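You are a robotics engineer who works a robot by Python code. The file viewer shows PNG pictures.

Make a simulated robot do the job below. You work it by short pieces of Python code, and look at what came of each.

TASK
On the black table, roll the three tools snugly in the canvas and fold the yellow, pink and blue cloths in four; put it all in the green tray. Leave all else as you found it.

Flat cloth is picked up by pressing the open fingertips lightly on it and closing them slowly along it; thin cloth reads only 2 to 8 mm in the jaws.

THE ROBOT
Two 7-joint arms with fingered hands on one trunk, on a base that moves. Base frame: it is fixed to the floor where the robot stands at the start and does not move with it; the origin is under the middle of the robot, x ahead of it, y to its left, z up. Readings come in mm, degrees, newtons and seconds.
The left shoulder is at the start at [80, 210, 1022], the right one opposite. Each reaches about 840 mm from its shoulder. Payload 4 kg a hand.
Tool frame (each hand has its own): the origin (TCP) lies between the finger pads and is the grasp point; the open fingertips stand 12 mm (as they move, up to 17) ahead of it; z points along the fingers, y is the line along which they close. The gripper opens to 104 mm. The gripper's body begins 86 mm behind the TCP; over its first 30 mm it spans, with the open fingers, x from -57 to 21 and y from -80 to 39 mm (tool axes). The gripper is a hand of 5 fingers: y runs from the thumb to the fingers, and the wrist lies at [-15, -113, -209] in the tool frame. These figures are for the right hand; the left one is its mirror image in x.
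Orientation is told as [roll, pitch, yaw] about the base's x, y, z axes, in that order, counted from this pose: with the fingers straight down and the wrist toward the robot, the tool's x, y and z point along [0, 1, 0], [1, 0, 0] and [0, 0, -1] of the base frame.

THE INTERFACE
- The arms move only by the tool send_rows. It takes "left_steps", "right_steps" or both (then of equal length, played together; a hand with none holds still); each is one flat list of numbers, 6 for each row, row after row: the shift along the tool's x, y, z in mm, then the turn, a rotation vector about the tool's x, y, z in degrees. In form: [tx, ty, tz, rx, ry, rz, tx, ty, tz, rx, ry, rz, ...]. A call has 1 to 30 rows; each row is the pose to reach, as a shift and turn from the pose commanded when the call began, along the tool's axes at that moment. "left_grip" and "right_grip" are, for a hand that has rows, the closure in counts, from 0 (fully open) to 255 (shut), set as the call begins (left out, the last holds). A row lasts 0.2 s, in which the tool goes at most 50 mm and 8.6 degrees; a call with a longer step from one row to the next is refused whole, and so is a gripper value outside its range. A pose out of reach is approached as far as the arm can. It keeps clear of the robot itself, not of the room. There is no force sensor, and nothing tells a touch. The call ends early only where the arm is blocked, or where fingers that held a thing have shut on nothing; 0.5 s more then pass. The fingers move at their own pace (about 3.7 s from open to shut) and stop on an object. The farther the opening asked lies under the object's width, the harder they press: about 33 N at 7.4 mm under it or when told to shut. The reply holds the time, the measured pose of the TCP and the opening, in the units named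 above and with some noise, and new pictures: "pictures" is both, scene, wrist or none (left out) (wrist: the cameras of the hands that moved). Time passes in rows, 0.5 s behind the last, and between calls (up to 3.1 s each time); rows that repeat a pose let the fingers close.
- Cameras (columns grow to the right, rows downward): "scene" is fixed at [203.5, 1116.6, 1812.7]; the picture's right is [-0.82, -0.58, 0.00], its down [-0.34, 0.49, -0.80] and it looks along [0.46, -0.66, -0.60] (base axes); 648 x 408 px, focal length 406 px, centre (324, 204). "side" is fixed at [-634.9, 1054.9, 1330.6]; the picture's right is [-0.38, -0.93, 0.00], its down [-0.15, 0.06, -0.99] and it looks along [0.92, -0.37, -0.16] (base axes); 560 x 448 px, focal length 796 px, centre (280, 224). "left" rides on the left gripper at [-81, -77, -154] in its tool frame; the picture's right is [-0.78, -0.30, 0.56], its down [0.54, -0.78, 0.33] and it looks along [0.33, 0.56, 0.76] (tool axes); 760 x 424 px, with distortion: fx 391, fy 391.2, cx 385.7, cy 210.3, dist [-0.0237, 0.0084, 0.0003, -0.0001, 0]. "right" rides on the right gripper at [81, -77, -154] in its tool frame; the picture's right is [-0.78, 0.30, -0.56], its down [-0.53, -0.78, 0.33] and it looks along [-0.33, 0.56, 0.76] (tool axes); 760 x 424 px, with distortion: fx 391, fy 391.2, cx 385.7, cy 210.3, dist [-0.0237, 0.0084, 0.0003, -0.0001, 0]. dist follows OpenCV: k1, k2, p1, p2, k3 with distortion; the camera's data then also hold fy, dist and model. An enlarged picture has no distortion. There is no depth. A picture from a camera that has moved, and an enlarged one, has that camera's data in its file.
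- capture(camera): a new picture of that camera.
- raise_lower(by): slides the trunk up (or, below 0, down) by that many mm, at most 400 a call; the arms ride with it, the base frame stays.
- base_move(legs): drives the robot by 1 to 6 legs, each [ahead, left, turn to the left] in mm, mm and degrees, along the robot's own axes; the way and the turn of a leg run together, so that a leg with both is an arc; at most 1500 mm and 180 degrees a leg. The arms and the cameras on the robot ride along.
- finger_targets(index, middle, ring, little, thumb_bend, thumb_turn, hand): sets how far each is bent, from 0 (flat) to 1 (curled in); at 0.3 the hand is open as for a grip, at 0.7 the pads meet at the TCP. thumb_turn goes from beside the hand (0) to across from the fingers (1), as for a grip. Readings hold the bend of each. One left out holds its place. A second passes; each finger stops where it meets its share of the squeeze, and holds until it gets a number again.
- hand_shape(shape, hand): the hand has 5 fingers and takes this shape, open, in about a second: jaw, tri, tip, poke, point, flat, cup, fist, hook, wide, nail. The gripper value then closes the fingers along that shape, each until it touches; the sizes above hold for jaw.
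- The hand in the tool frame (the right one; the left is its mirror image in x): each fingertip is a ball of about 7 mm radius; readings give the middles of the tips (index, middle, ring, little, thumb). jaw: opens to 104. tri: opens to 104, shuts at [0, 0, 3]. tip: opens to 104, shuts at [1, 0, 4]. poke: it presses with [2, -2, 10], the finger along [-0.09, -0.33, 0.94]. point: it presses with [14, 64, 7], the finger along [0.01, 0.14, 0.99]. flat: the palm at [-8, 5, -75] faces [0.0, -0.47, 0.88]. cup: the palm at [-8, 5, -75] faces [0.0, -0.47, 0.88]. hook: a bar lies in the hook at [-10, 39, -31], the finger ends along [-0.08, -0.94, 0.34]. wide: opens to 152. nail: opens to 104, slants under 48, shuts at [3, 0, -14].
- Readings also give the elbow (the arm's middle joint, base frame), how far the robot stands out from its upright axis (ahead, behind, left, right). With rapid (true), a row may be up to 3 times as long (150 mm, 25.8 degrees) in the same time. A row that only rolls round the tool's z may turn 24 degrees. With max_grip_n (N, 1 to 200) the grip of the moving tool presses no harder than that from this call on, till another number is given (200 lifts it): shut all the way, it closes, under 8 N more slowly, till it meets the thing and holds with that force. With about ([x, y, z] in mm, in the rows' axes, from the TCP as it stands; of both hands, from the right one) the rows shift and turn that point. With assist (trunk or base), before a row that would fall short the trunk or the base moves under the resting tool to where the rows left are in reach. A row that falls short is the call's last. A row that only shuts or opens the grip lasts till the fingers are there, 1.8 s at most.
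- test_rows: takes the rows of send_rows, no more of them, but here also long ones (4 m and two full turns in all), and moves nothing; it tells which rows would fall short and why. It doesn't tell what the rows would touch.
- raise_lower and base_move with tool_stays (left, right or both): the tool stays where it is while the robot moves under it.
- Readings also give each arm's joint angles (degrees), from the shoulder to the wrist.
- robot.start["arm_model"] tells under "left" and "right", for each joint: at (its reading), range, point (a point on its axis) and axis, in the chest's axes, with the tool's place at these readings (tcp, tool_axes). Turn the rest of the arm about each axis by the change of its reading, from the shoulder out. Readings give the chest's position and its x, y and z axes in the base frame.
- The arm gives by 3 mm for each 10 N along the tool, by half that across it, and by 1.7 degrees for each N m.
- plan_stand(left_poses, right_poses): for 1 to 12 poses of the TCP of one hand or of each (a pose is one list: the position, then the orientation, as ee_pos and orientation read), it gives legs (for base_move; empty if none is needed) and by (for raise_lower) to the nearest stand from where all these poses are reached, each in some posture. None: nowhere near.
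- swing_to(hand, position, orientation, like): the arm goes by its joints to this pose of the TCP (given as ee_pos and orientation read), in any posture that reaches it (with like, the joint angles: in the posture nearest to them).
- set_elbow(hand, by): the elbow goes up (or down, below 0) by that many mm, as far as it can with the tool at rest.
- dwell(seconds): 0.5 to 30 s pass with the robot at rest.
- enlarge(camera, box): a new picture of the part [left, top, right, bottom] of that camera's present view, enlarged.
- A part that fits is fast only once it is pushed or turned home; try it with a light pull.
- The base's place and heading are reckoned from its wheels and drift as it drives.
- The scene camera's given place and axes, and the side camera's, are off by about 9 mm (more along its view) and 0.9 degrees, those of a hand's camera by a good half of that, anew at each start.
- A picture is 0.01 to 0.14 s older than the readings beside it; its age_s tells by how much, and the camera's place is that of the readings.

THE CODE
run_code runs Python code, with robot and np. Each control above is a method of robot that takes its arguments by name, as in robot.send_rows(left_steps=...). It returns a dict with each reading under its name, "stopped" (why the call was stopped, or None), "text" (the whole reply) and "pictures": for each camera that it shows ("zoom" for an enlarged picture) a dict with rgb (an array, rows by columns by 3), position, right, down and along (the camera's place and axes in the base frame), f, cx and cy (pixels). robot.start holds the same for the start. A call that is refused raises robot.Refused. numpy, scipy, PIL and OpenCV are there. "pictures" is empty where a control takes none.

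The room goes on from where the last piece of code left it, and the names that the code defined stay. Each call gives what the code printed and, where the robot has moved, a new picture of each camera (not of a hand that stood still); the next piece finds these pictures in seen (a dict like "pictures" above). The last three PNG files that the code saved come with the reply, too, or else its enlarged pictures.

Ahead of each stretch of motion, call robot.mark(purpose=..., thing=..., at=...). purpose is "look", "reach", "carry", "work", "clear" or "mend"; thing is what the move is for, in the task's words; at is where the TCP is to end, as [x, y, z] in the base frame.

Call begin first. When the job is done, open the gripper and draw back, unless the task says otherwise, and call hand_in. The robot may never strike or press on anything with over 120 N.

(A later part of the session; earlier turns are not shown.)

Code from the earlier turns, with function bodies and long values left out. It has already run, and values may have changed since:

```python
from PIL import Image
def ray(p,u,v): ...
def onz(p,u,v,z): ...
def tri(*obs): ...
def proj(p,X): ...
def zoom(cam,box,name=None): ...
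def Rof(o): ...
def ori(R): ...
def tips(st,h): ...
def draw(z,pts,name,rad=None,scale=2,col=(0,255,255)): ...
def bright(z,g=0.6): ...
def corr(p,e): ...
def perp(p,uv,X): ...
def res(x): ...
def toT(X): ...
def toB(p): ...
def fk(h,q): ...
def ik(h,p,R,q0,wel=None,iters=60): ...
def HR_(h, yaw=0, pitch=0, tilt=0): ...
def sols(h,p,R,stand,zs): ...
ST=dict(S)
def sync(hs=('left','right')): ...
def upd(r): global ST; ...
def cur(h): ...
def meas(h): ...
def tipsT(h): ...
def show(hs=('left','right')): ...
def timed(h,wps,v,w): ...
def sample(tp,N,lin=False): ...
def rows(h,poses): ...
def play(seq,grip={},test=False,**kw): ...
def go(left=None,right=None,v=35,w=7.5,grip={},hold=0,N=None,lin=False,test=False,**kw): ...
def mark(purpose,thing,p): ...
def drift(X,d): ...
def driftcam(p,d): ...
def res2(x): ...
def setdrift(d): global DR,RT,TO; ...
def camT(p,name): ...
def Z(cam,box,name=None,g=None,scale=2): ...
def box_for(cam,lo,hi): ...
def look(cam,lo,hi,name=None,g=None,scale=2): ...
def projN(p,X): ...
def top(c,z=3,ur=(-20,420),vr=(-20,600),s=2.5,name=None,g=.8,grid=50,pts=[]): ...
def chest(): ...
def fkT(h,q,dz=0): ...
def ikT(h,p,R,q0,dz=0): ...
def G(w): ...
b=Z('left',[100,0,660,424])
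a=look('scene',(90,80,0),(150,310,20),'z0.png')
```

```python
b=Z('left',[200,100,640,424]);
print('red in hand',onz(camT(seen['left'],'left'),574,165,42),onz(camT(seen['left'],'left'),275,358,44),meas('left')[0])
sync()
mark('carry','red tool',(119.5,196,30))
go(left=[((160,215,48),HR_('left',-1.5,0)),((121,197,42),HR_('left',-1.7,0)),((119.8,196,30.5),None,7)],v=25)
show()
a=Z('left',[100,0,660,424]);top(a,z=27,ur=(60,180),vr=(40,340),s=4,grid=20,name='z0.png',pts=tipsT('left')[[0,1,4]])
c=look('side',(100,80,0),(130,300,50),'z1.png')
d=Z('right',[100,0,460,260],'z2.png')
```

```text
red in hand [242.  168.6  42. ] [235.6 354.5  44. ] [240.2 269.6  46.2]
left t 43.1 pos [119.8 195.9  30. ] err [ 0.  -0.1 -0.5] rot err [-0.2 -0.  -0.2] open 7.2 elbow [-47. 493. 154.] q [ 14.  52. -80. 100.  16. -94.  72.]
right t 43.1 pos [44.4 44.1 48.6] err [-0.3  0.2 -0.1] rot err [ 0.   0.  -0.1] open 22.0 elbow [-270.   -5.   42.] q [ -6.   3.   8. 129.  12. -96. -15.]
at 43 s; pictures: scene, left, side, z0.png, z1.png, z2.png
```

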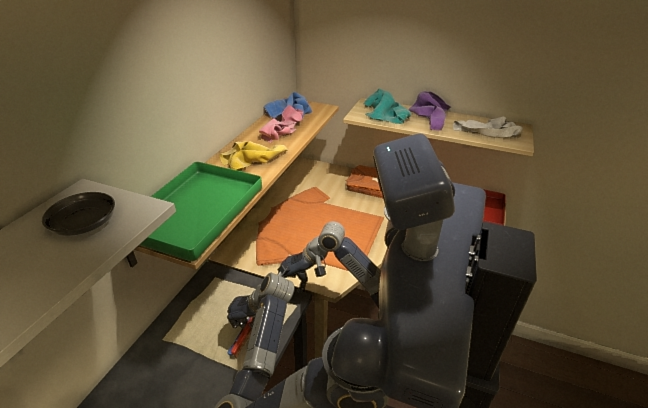

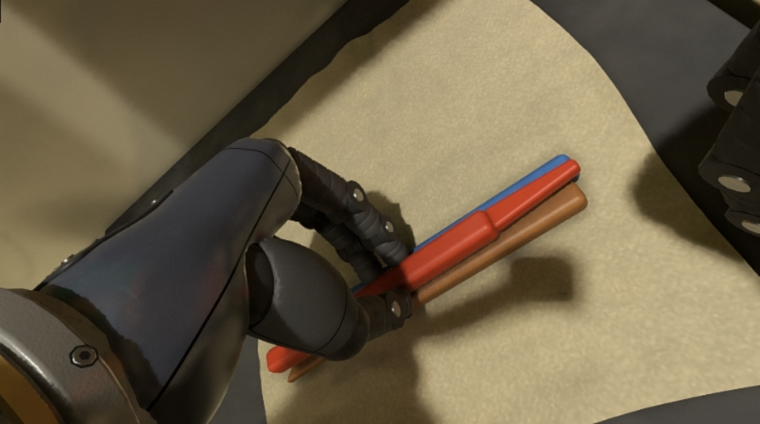

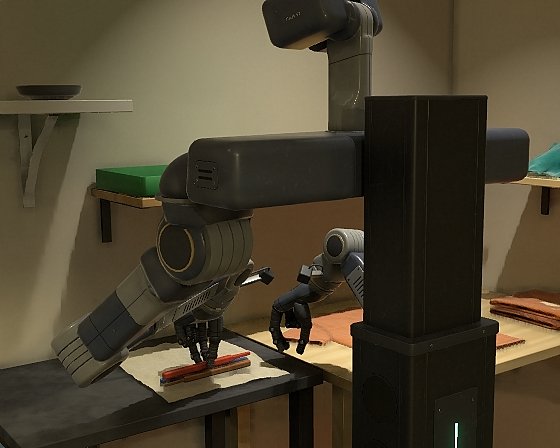

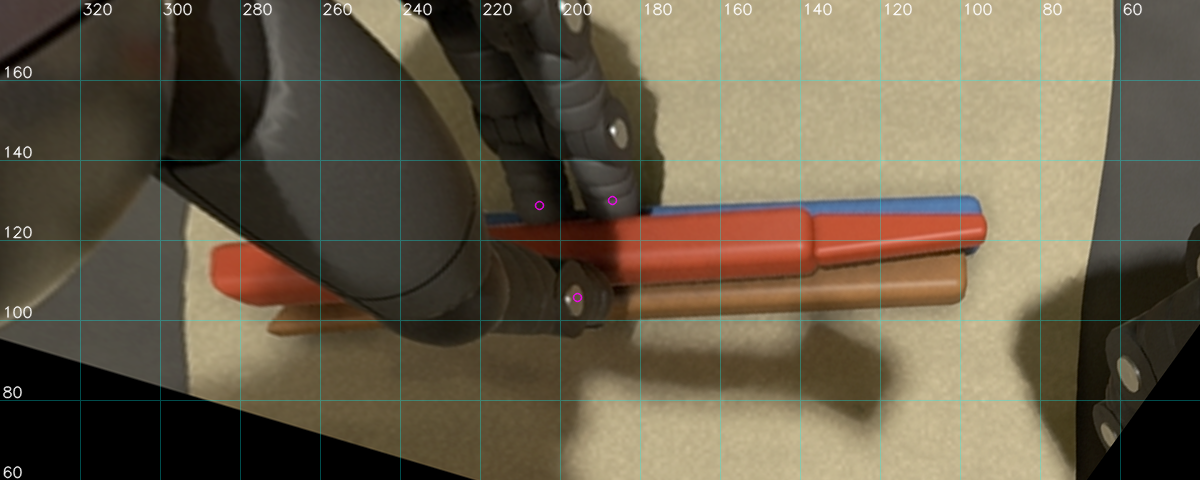

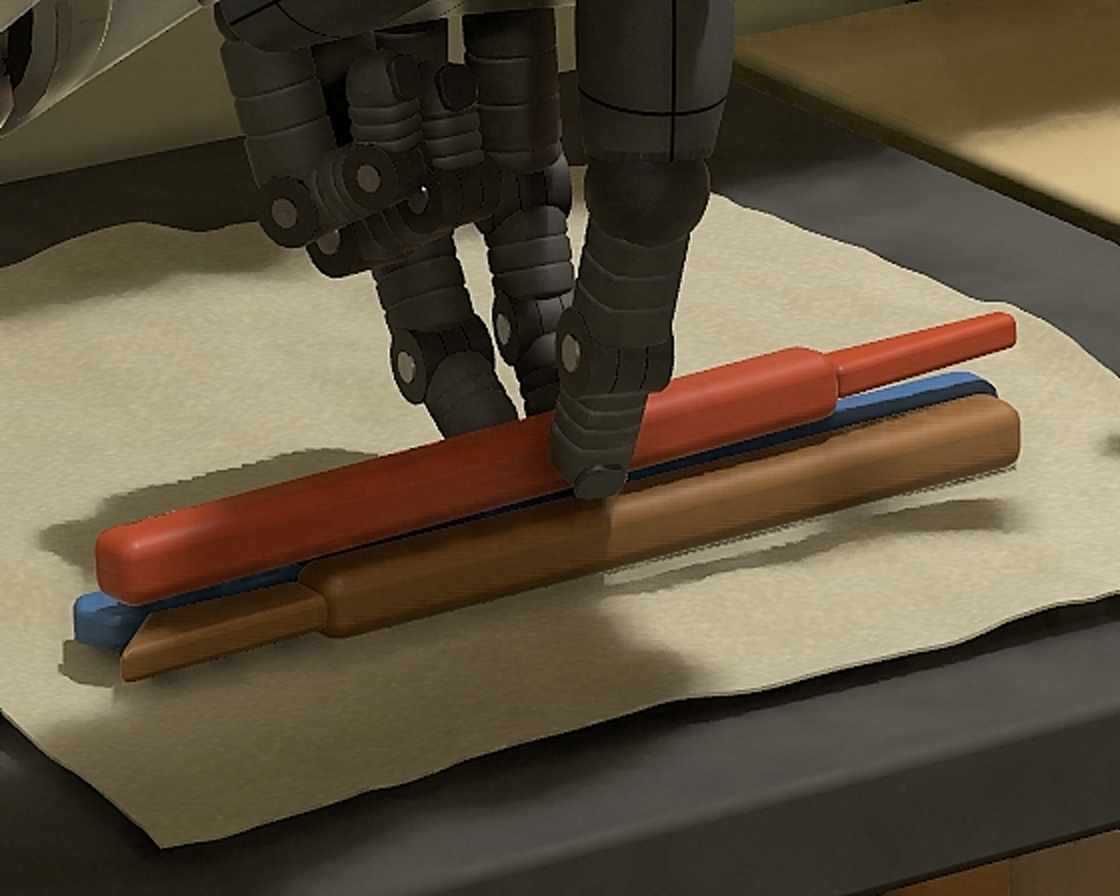

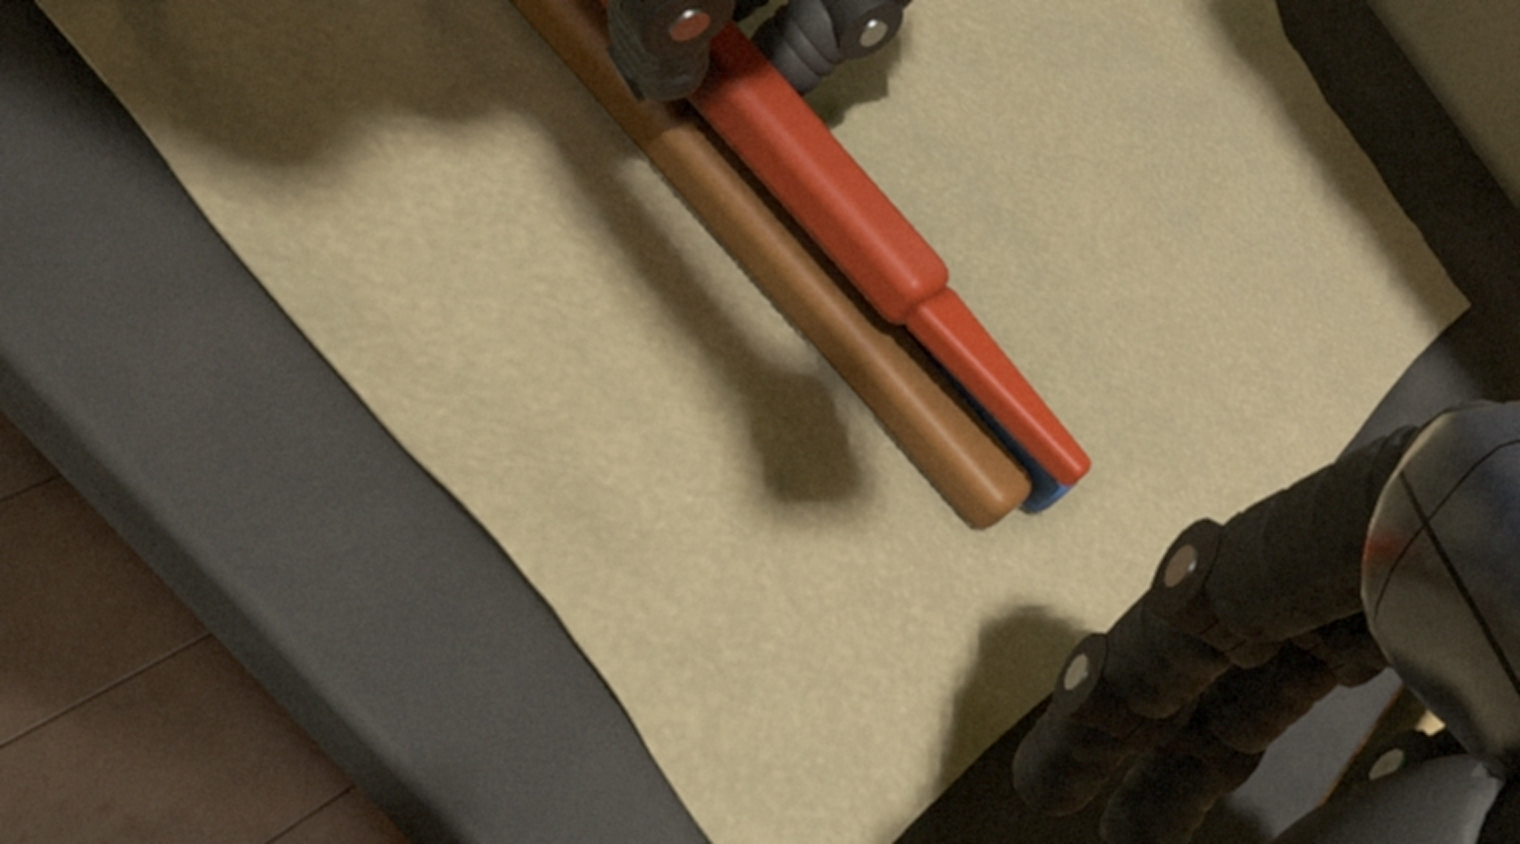

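```python
go(left=[((120.8,196,28),HR_('left',-0.9,0))],N=2)
mark('clear','red tool',(119,200,48))
go(left=[(cur('left')[0],)],grip={'left':G(24)},N=2)
show(['left'])
def tipoff(h,w,k):
    s=1 if h=='right' else -1
    return np.array([[9*s,w/2+7,4],[-9*s,w/2+7,4],[0,-w/2-8,3]][k],float)
def tcp_for(h,R,w,k,X): return np.array(X,float)-R@tipoff(h,w,k)
RE={h:HR_(h,0,35,10) for h in('left','right')}
VE={'left':192+85+9,'right':192-85-9}
PE={h:tcp_for(h,RE[h],62,1,(50,VE[h],7.5)) for h in RE}
for h in RE: print(h,PE[h],[PE[h]+RE[h]@tipoff(h,62,k) for k in range(3)])
pathL=[((118,200,52),),((70,250,65),HR_('left',0,18,6)),(PE['left']+[-4,0,32],RE['left']),(PE['left']+[0,0,14],)]
pathR=[((30,80,50),HR_('right',8,18,6)),(PE['right']+[-4,0,32],RE['right']),(PE['right']+[0,0,14],)]
go(left=pathL,right=pathR,v=20,w=5,test=True)
```

```text
left t 45.2 pos [120.5 196.1  27.4] err [-0.3  0.1 -0.6] rot err [ 0.  -0.4  0.1] open 22.6 elbow [-48. 494. 153.] q [ 15.  51. -80. 100.  16. -94.  72.]
left [ 15.7 277.8  -9.8] [array([ 48.2, 268.3,  10.1]), array([ 50. , 286. ,   7.5]), array([-14.5, 277.3, -34.6])]
right [ 15.7 106.2  -9.8] [array([ 48.2, 115.7,  10.1]), array([50. , 98. ,  7.5]), array([-14.5, 106.7, -34.6])]
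every row is in reach
left fingertips at the last pose, as now bent (base frame): [[687.0, 675.0, 812.0], [686.0, 693.0, 810.0], [627.0, 706.0, 841.0], [621.0, 718.0, 844.0], [654.0, 677.0, 789.0]]
right fingertips at the last pose, as now bent (base frame): [[722.0, 526.0, 813.0], [729.0, 510.0, 811.0], [683.0, 472.0, 842.0], [683.0, 460.0, 845.0], [695.0, 510.0, 791.0]]
at 45 s; pictures: scene, left, side
```

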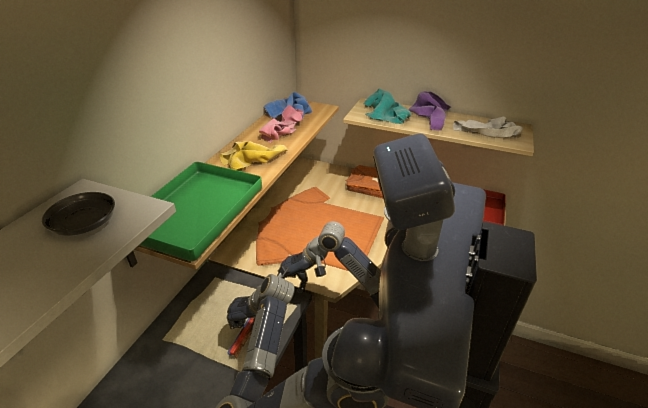

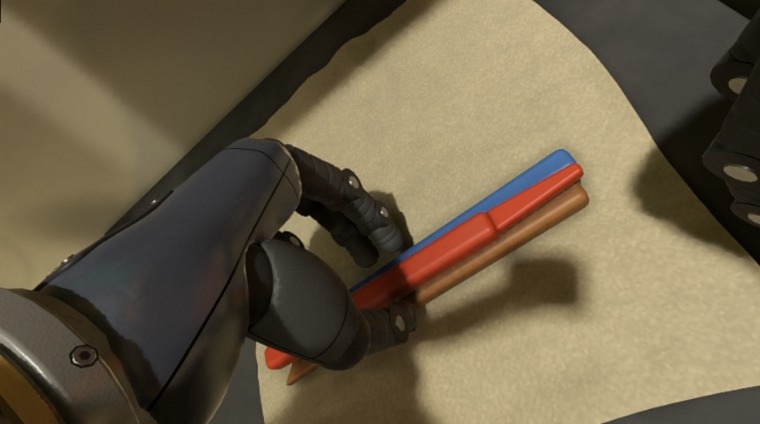

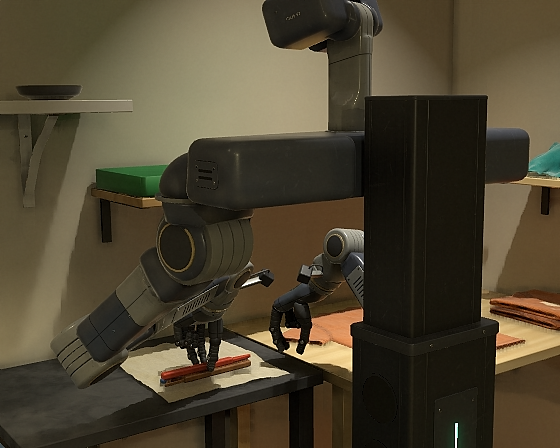

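```python
mark('reach','canvas near edge',PE['left'])
go(left=pathL,right=pathR,v=20,w=5,grip={'left':G(62),'right':G(62)})
show();print(tipsT('left')[[0,1,4]],tipsT('right')[[0,1,4]])
a=Z('left',[100,0,760,424]);b=Z('right',[0,0,660,424])
ia=top(a,z=2,ur=(-30,160),vr=(40,340),s=4,grid=20,pts=tipsT('left')[[0,1]]);ib=top(b,z=2,ur=(-30,160),vr=(40,340),s=4,grid=20,pts=tipsT('right')[[0,1]])
Image.fromarray(np.vstack([ia,ib])).save('z0.png')
c=look('side',(0,60,-30),(130,330,50),'z1.png')
```

```text
left t 48.6 pos [ 15.5 278.7   3.4] err [-0.3  0.8 -0.8] rot err [-0.1 -0.1 -0.1] open 64.8 elbow [-489.  377.  144.] q [ 11. -45. -25. 121. -33.  -6.  24.]
right t 48.6 pos [ 14.1 106.3   4.5] err [-1.7  0.1  0.3] rot err [-0.2 -0.   0.1] open 62.8 elbow [-490.    9.  147.] q [  6. -46. -18. 122. -25.  -6.  21.]
[[ 48.5 269.1  24.2]
 [ 51.  286.6  21.8]
 [-15.2 278.9 -21.7]] [[ 47.4 115.9  24.6]
 [ 48.1  98.4  22. ]
 [-16.  106.3 -20.4]]
at 49 s; pictures: scene, right, left, side, z0.png, z1.png
```

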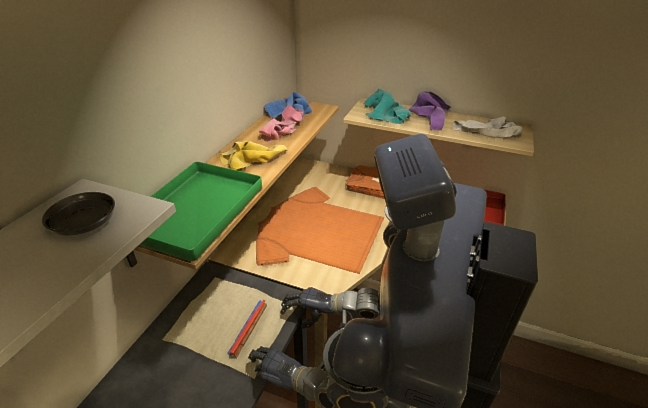

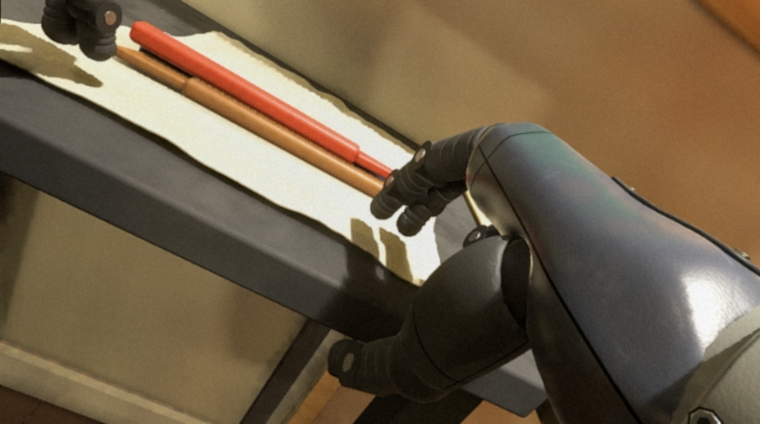

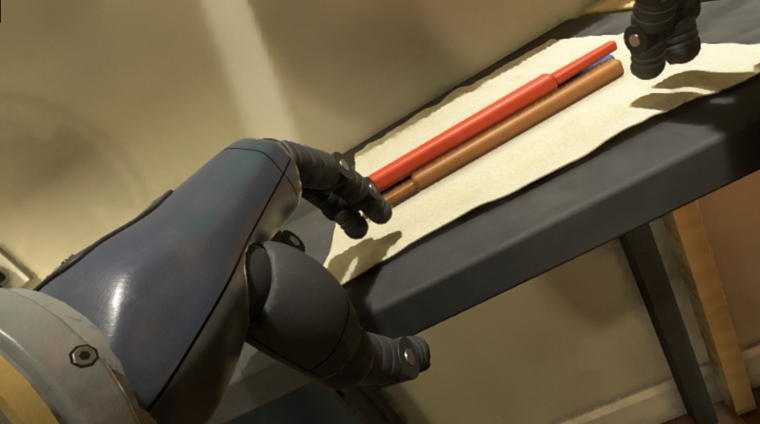

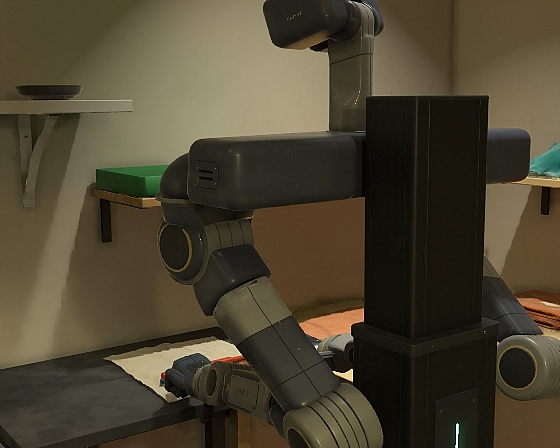

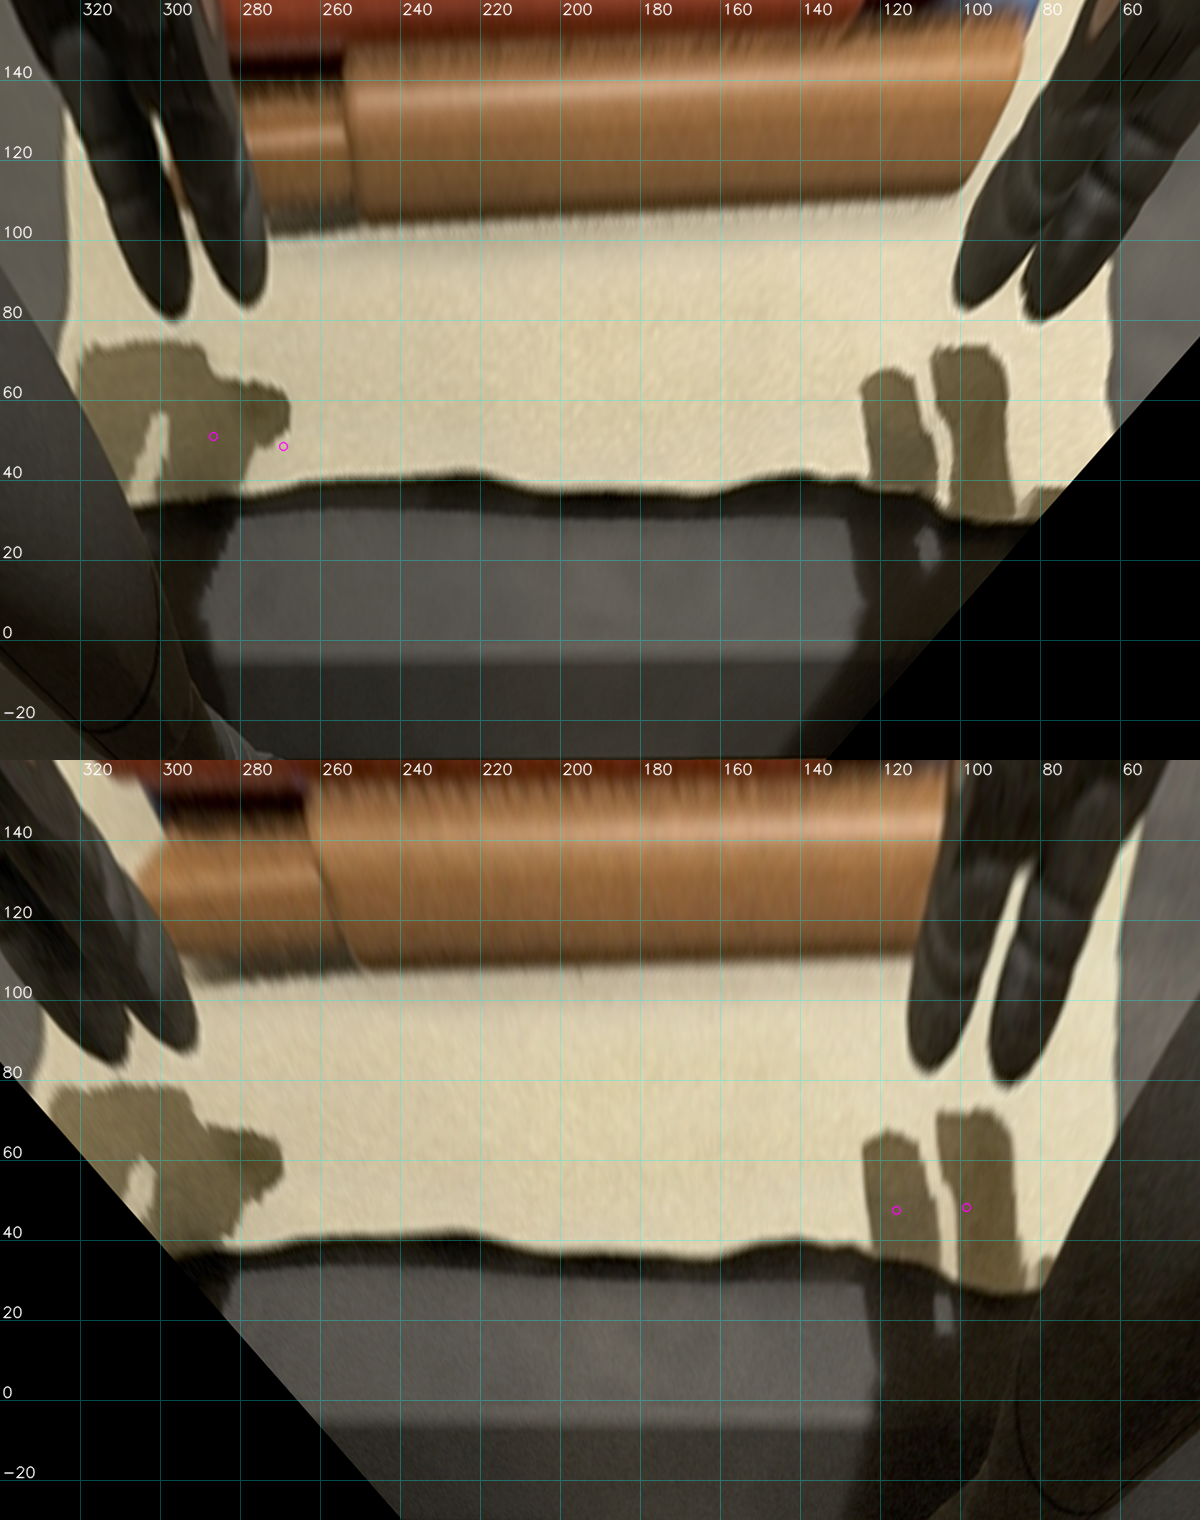

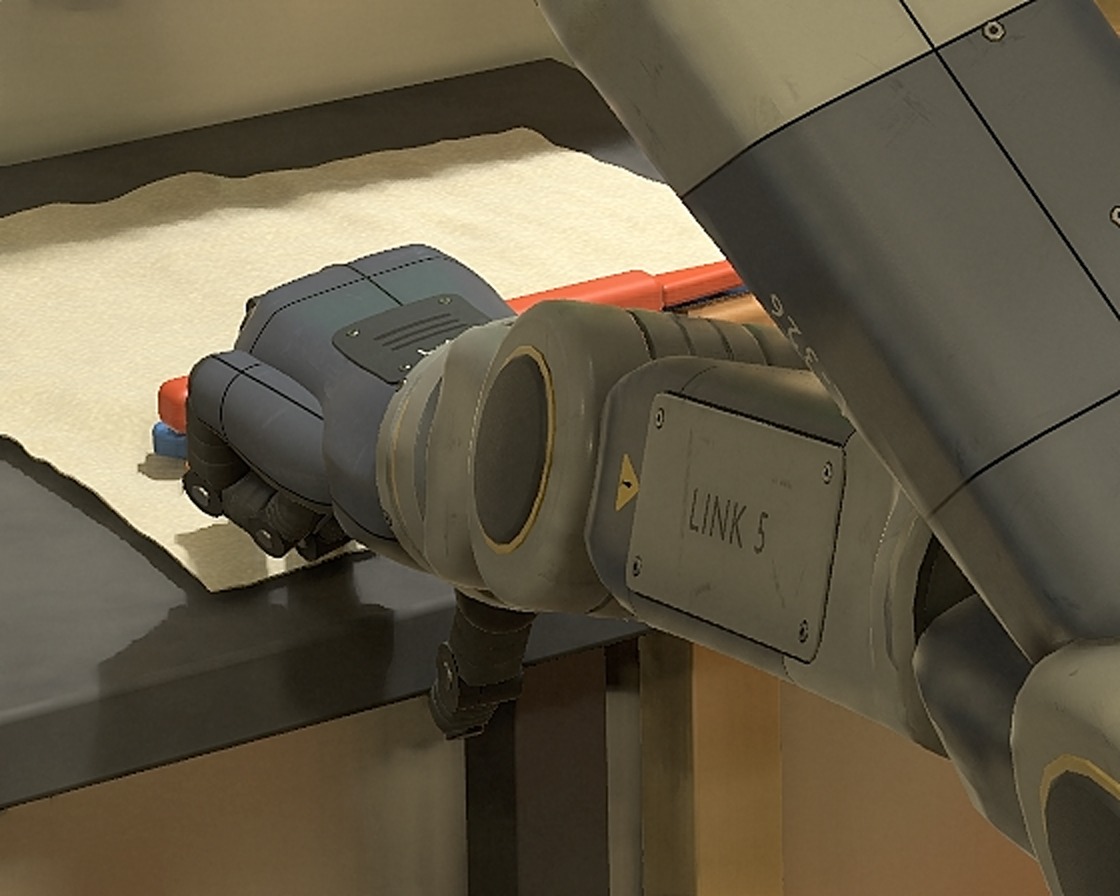

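```python
sync()
def shift_to(h,k,X): return cur(h)[0]+np.array(X,float)-tipsT(h)[k]
tg={'left':shift_to('left',1,(54,286.5,7.5)),'right':shift_to('right',1,(51,98.4,7.5))}
go(left=[(tg['left'],),(tg['left']-[50,0,0],)],right=[(tg['right'],),(tg['right']-[50,0,0],)],v=8,test=True)
mark('work','canvas near edge',tg['left']-[50,0,0])
go(left=[(tg['left'],)],right=[(tg['right'],)],N=3)
show();print(tipsT('left')[[0,1,4]],tipsT('right')[[0,1,4]])
```

```text
every row is in reach
left fingertips at the last pose, as now bent (base frame): [[658.0, 668.0, 809.0], [655.0, 686.0, 807.0], [582.0, 695.0, 825.0], [575.0, 706.0, 829.0], [594.0, 663.0, 764.0]]
right fingertips at the last pose, as now bent (base frame): [[693.0, 519.0, 810.0], [698.0, 502.0, 807.0], [638.0, 461.0, 828.0], [637.0, 448.0, 830.0], [634.0, 495.0, 765.0]]
left t 50.2 pos [ 18.9 278.9 -10.6] err [0.4 0.3 0.3] rot err [0.  0.1 0. ] open 64.8 elbow [-484.  375.  139.] q [ 12. -44. -24. 118. -32.  -5.  25.]
right t 50.2 pos [ 17.7 106.6 -10. ] err [0.8 0.3 0. ] rot err [ 0.  -0.   0.1] open 62.8 elbow [-485.   11.  141.] q [  7. -44. -18. 119. -24.  -4.  21.]
[[ 52.  269.3  10.2]
 [ 54.4 286.8   7.7]
 [-11.8 279.1 -35.6]] [[ 51.1 116.3  10.1]
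 [ 51.8  98.8   7.5]
 [-12.3 106.6 -34.9]]
at 50 s; pictures: scene, right, left, side
```

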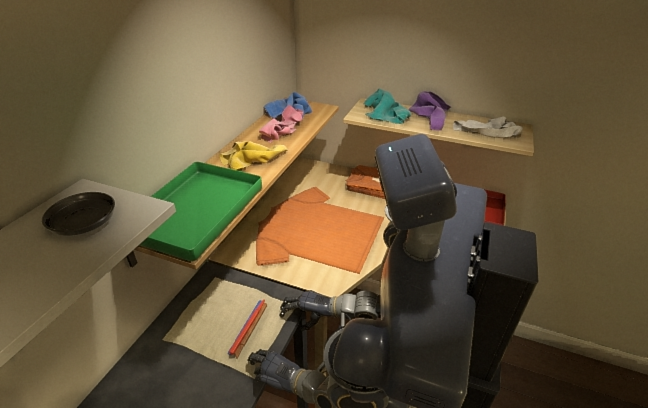

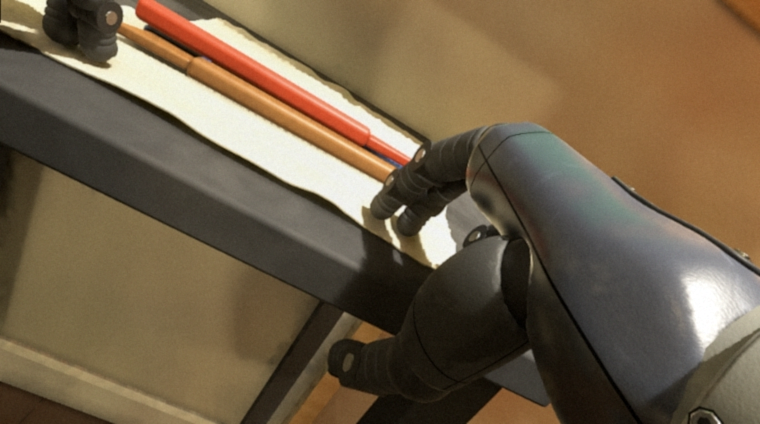

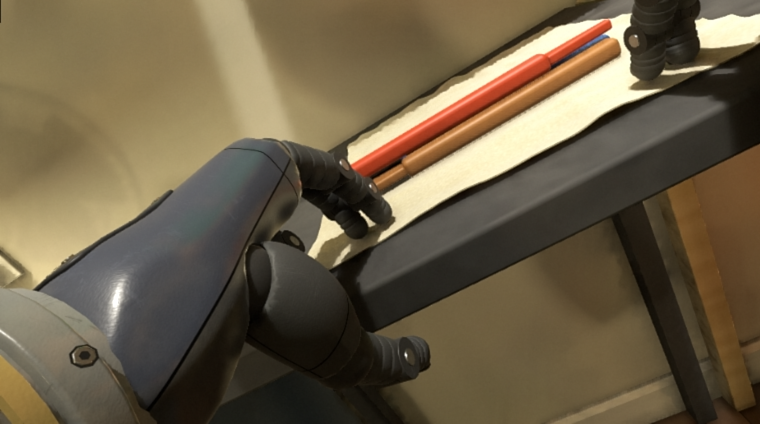

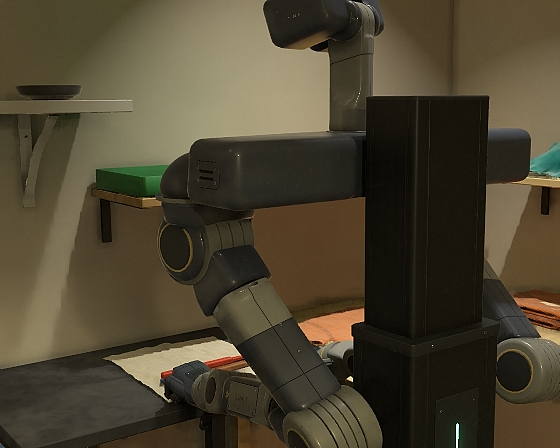

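```python
go(left=[(cur('left')[0]-[0,0,2.7],)],right=[(cur('right')[0]-[0,0,2.5],)],N=1)
show();print(tipsT('left')[[0,1,4]],tipsT('right')[[0,1,4]],ST['left_fingertips'],ST['right_fingertips'])
a=Z('left',[580,10,730,110]);b=Z('right',[20,0,170,100])
Image.fromarray(np.vstack([draw(bright(a,1),tipsT('right')[:2],None,7,1),draw(bright(b,1),tipsT('left')[:2],None,7,1)])).save('z0.png')
```

```text
left t 50.9 pos [ 18.6 278.8 -11.9] err [0.1 0.3 1.7] rot err [-0.  -0.3  0. ] open 65.6 elbow [-485.  374.  139.] q [ 12. -44. -24. 117. -32.  -4.  25.]
right t 50.9 pos [ 17.3 106.5 -11.1] err [0.3 0.2 1.4] rot err [-0.1 -0.2  0. ] open 63.4 elbow [-485.   12.  141.] q [  7. -44. -17. 119. -25.  -4.  21.]
[[ 51.5 269.2   9.1]
 [ 53.8 286.4   7. ]
 [-11.9 279.  -37.1]] [[ 50.6 116.2   9.1]
 [ 52.3  98.6   7.6]
 [-12.6 106.5 -36.1]] [[-9.1, 39.0, 3.6], [8.3, 39.6, 3.6], [25.0, -7.2, -55.3], [35.9, -8.1, -62.2], [0.7, -39.5, 2.8]] [[8.9, 38.9, 4.3], [-8.8, 39.3, 3.4], [-25.7, -6.9, -55.9], [-36.7, -8.0, -62.1], [-0.3, -38.9, 3.2]]
at 51 s; pictures: scene, side, z0.png
```

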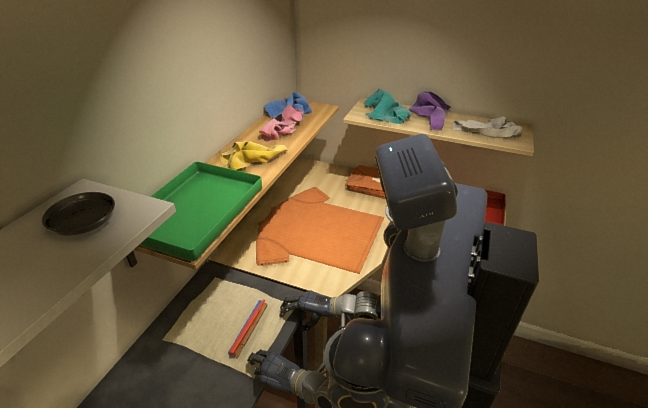

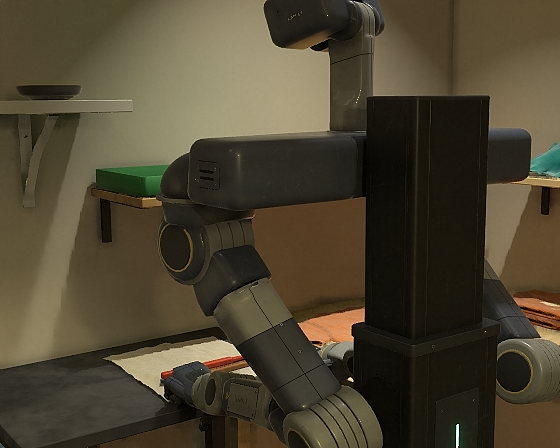

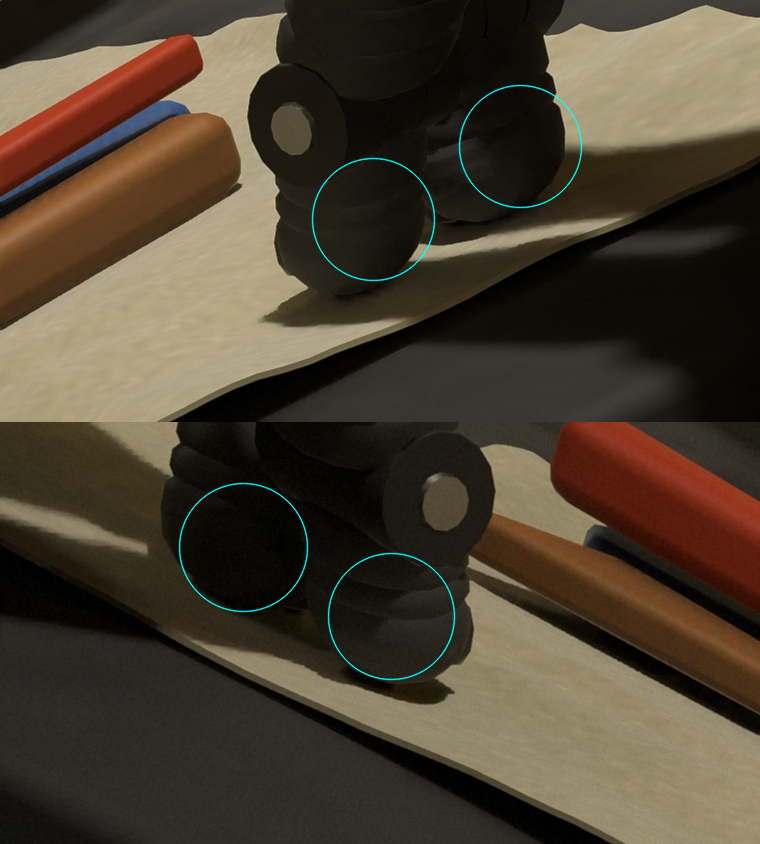

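```python
go(left=[(cur('left')[0]-[50,0,-0.3],)],right=[(cur('right')[0]-[49,0,-0.3],)],N=7)
show();print(tipsT('left')[[0,1,4]],tipsT('right')[[0,1,4]])
a=Z('left',[280,0,760,300],'z0.png',1);b=Z('right',[0,0,480,300],'z1.png',1)
c=look('scene',(-30,50,0),(120,330,20));top(c,z=2,ur=(-50,160),vr=(40,340),s=4,grid=20,name='z2.png',pts=list(tipsT('left')[:2])+list(tipsT('right')[:2]))
```

```text
left t 52.7 pos [-30.5 278.6 -11.2] err [0.9 0.1 2.1] rot err [-0.  -0.4  0. ] open 65.2 elbow [-521.  356.  193.] q [ 14. -56. -22. 119. -34.   7.  22.]
right t 52.7 pos [-30.6 105.8 -10.5] err [ 1.4 -0.4  1.7] rot err [-0.1 -0.3  0. ] open 64.2 elbow [-522.   25.  192.] q [  9. -56. -16. 121. -26.   6.  19.]
[[  2.3 269.    9.9]
 [  4.9 286.4   7.3]
 [-61.  278.8 -36.5]] [[  2.7 115.6   9.7]
 [  3.5  98.2   7.1]
 [-60.5 105.9 -35.6]]
at 53 s; pictures: scene, right, left, side, z0.png, z1.png, z2.png
```

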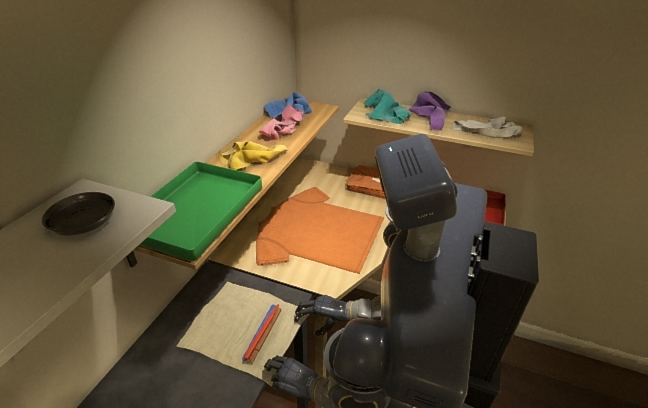

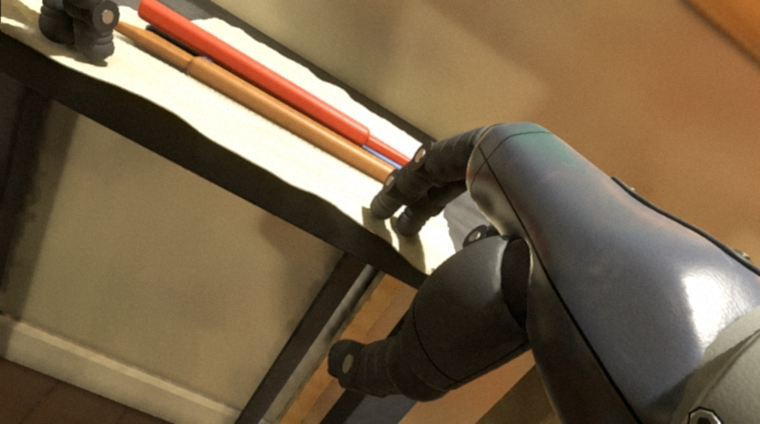

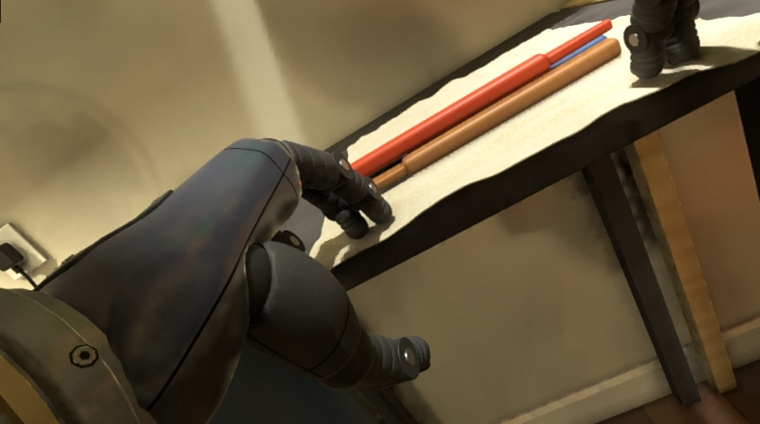

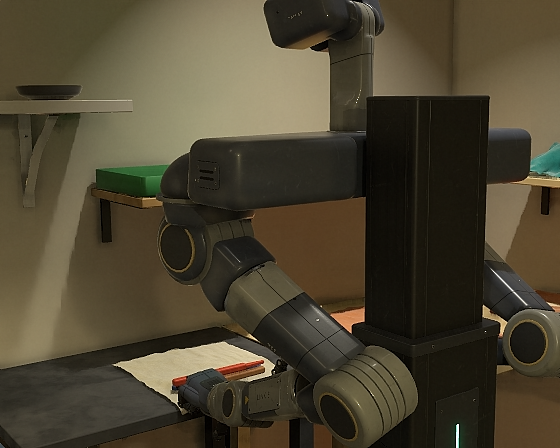

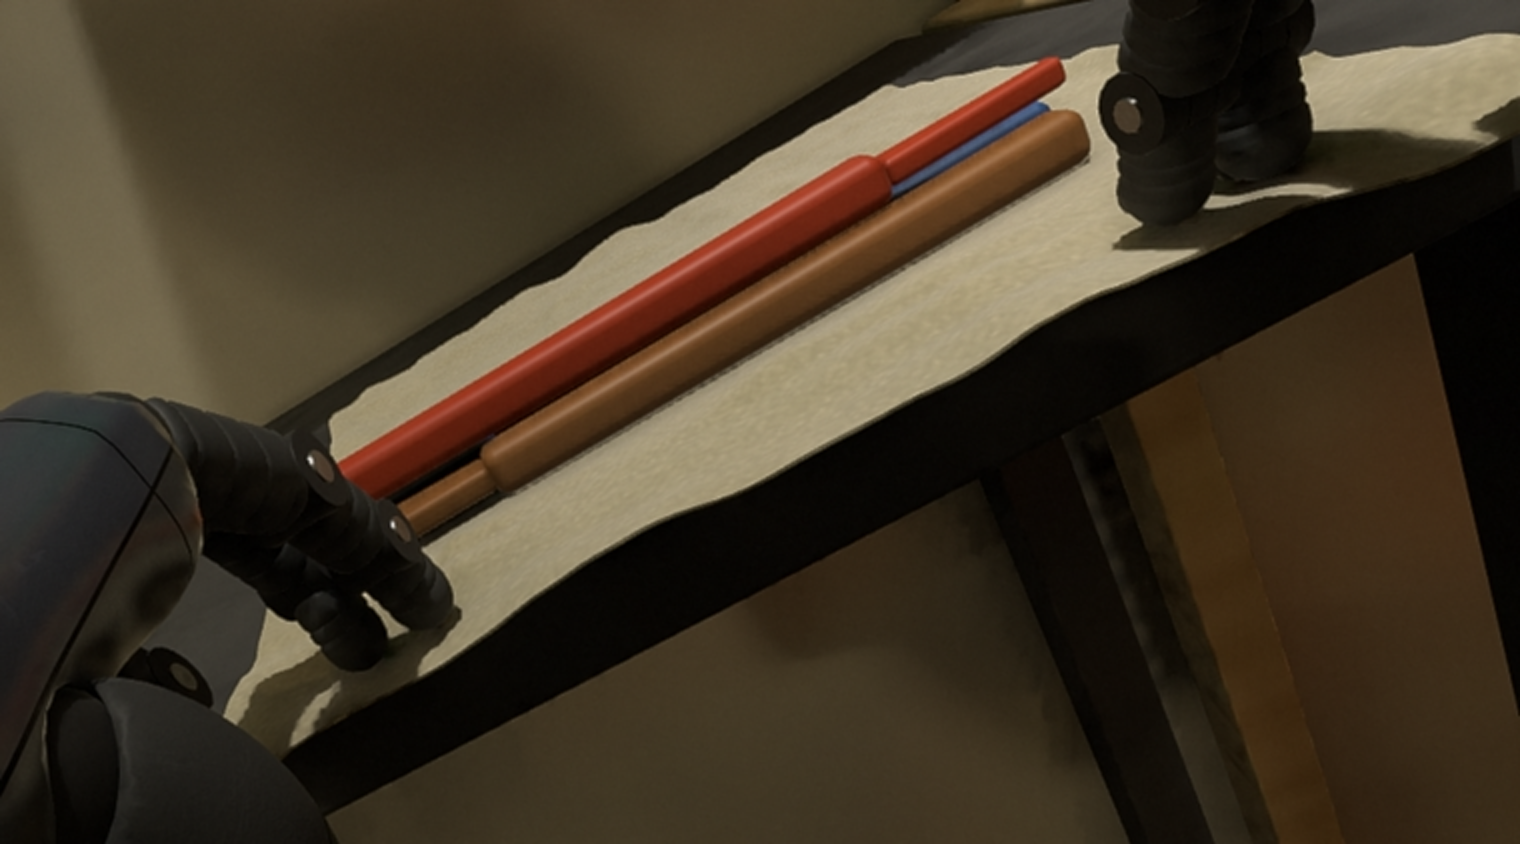

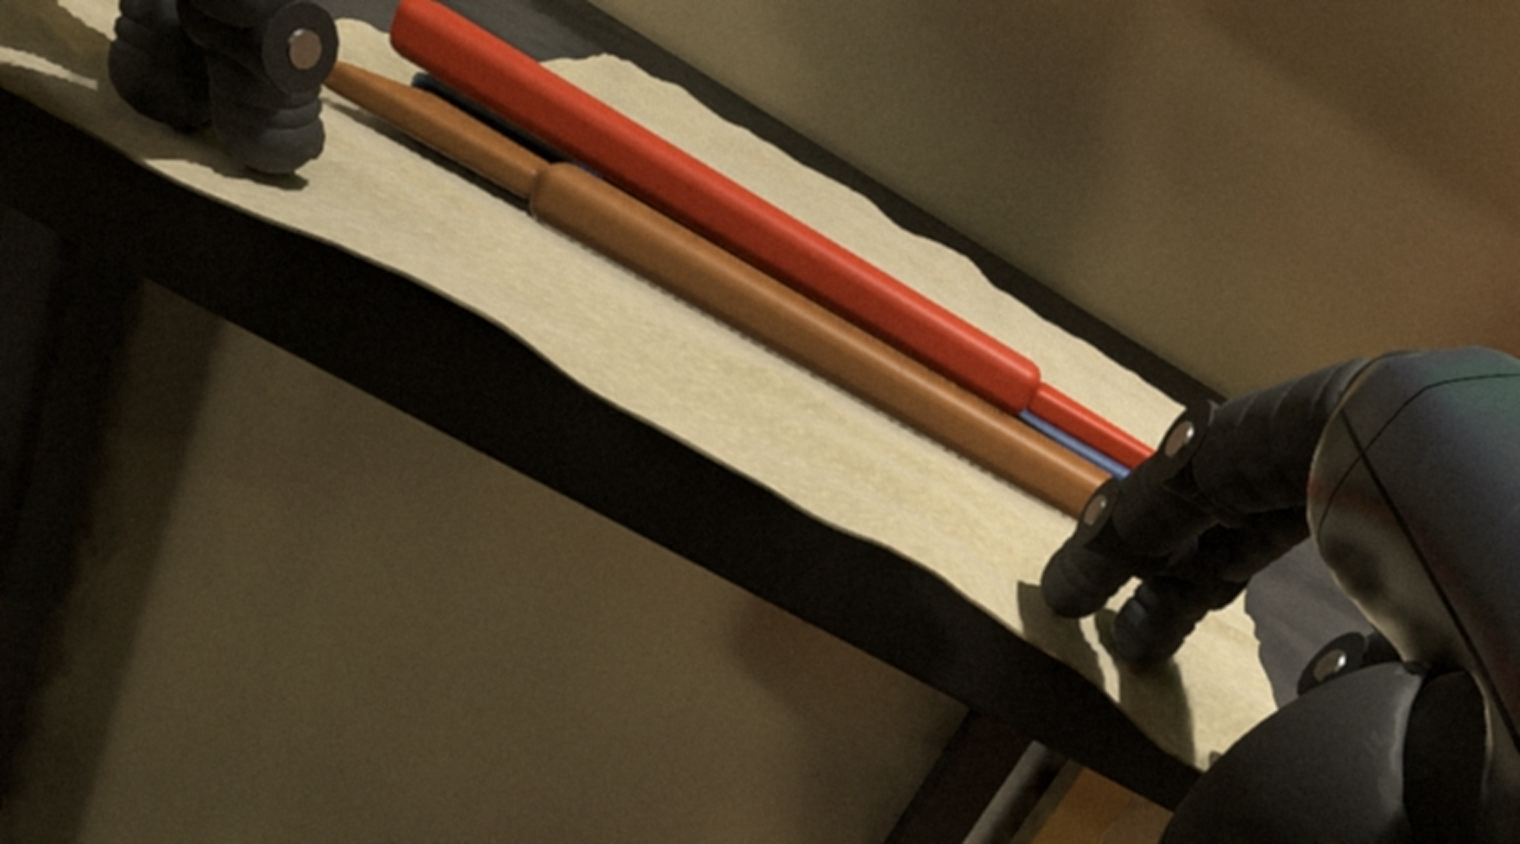

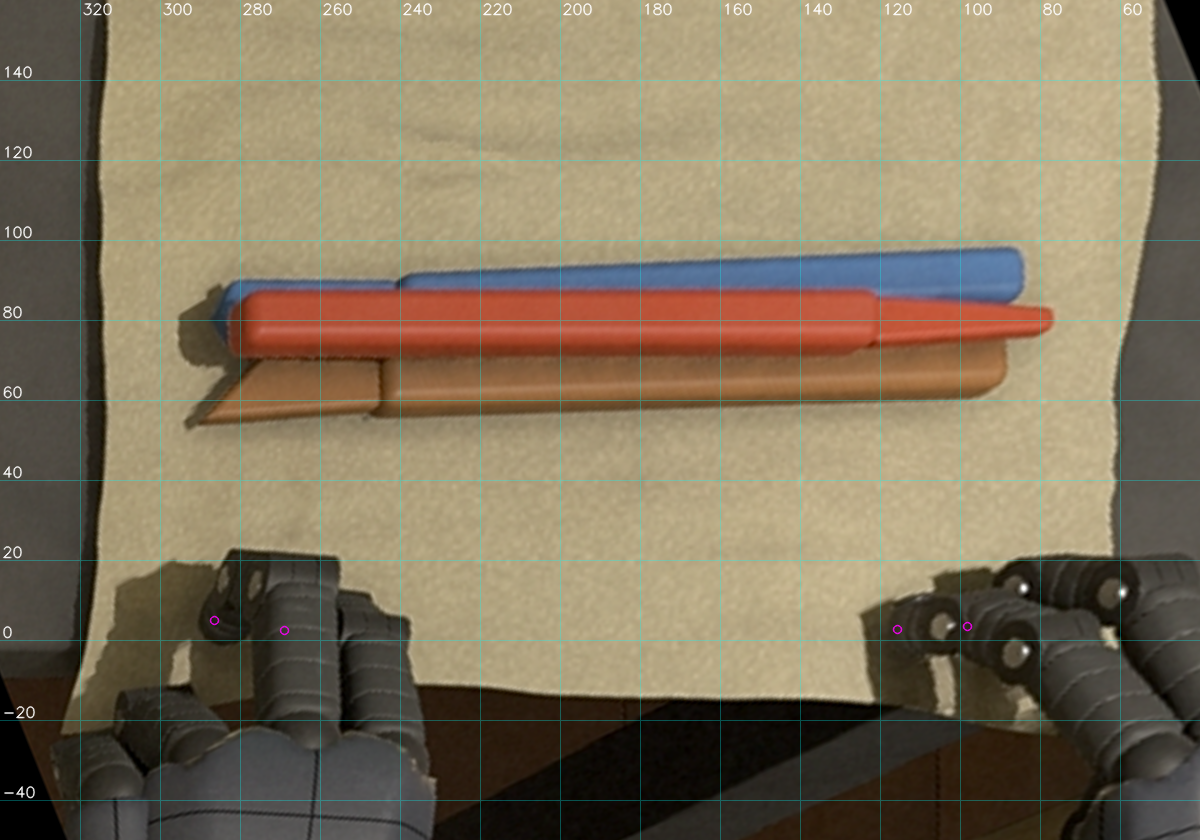

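```python
go(left=[((-7,277.6,8.6),)],right=[((-7.5,106.2,8.4),)],N=9,hold=5,grip={'left':255,'right':255},max_grip_n=15)
show();print(tipsT('left')[[0,1,4]],tipsT('right')[[0,1,4]])
a=Z('left',[280,0,760,330],'z0.png',1);b=Z('right',[0,0,480,330],'z1.png',1)
```

```text
left t 56.2 pos [ -6.9 278.    8.8] err [0.1 0.4 0.2] rot err [-0.1  0.1 -0.1] open 11.0 elbow [-508.  370.  169.] q [ 12. -51. -25. 123. -33.  -2.  23.]
right t 56.2 pos [ -6.8 106.2   8.2] err [ 0.7 -0.  -0.2] rot err [ 0.  -0.   0.1] open 9.0 elbow [-508.   15.  170.] q [  7. -51. -18. 124. -25.  -2.  19.]
[[ -3.5 268.6   8.1]
 [ 28.7 285.9  27. ]
 [ -9.4 276.9   3. ]] [[ -5.2 116.5   7.1]
 [ 27.3  98.5  25.6]
 [ -9.1 105.6   1. ]]
at 57 s; pictures: scene, right, left, side, z0.png, z1.png
```

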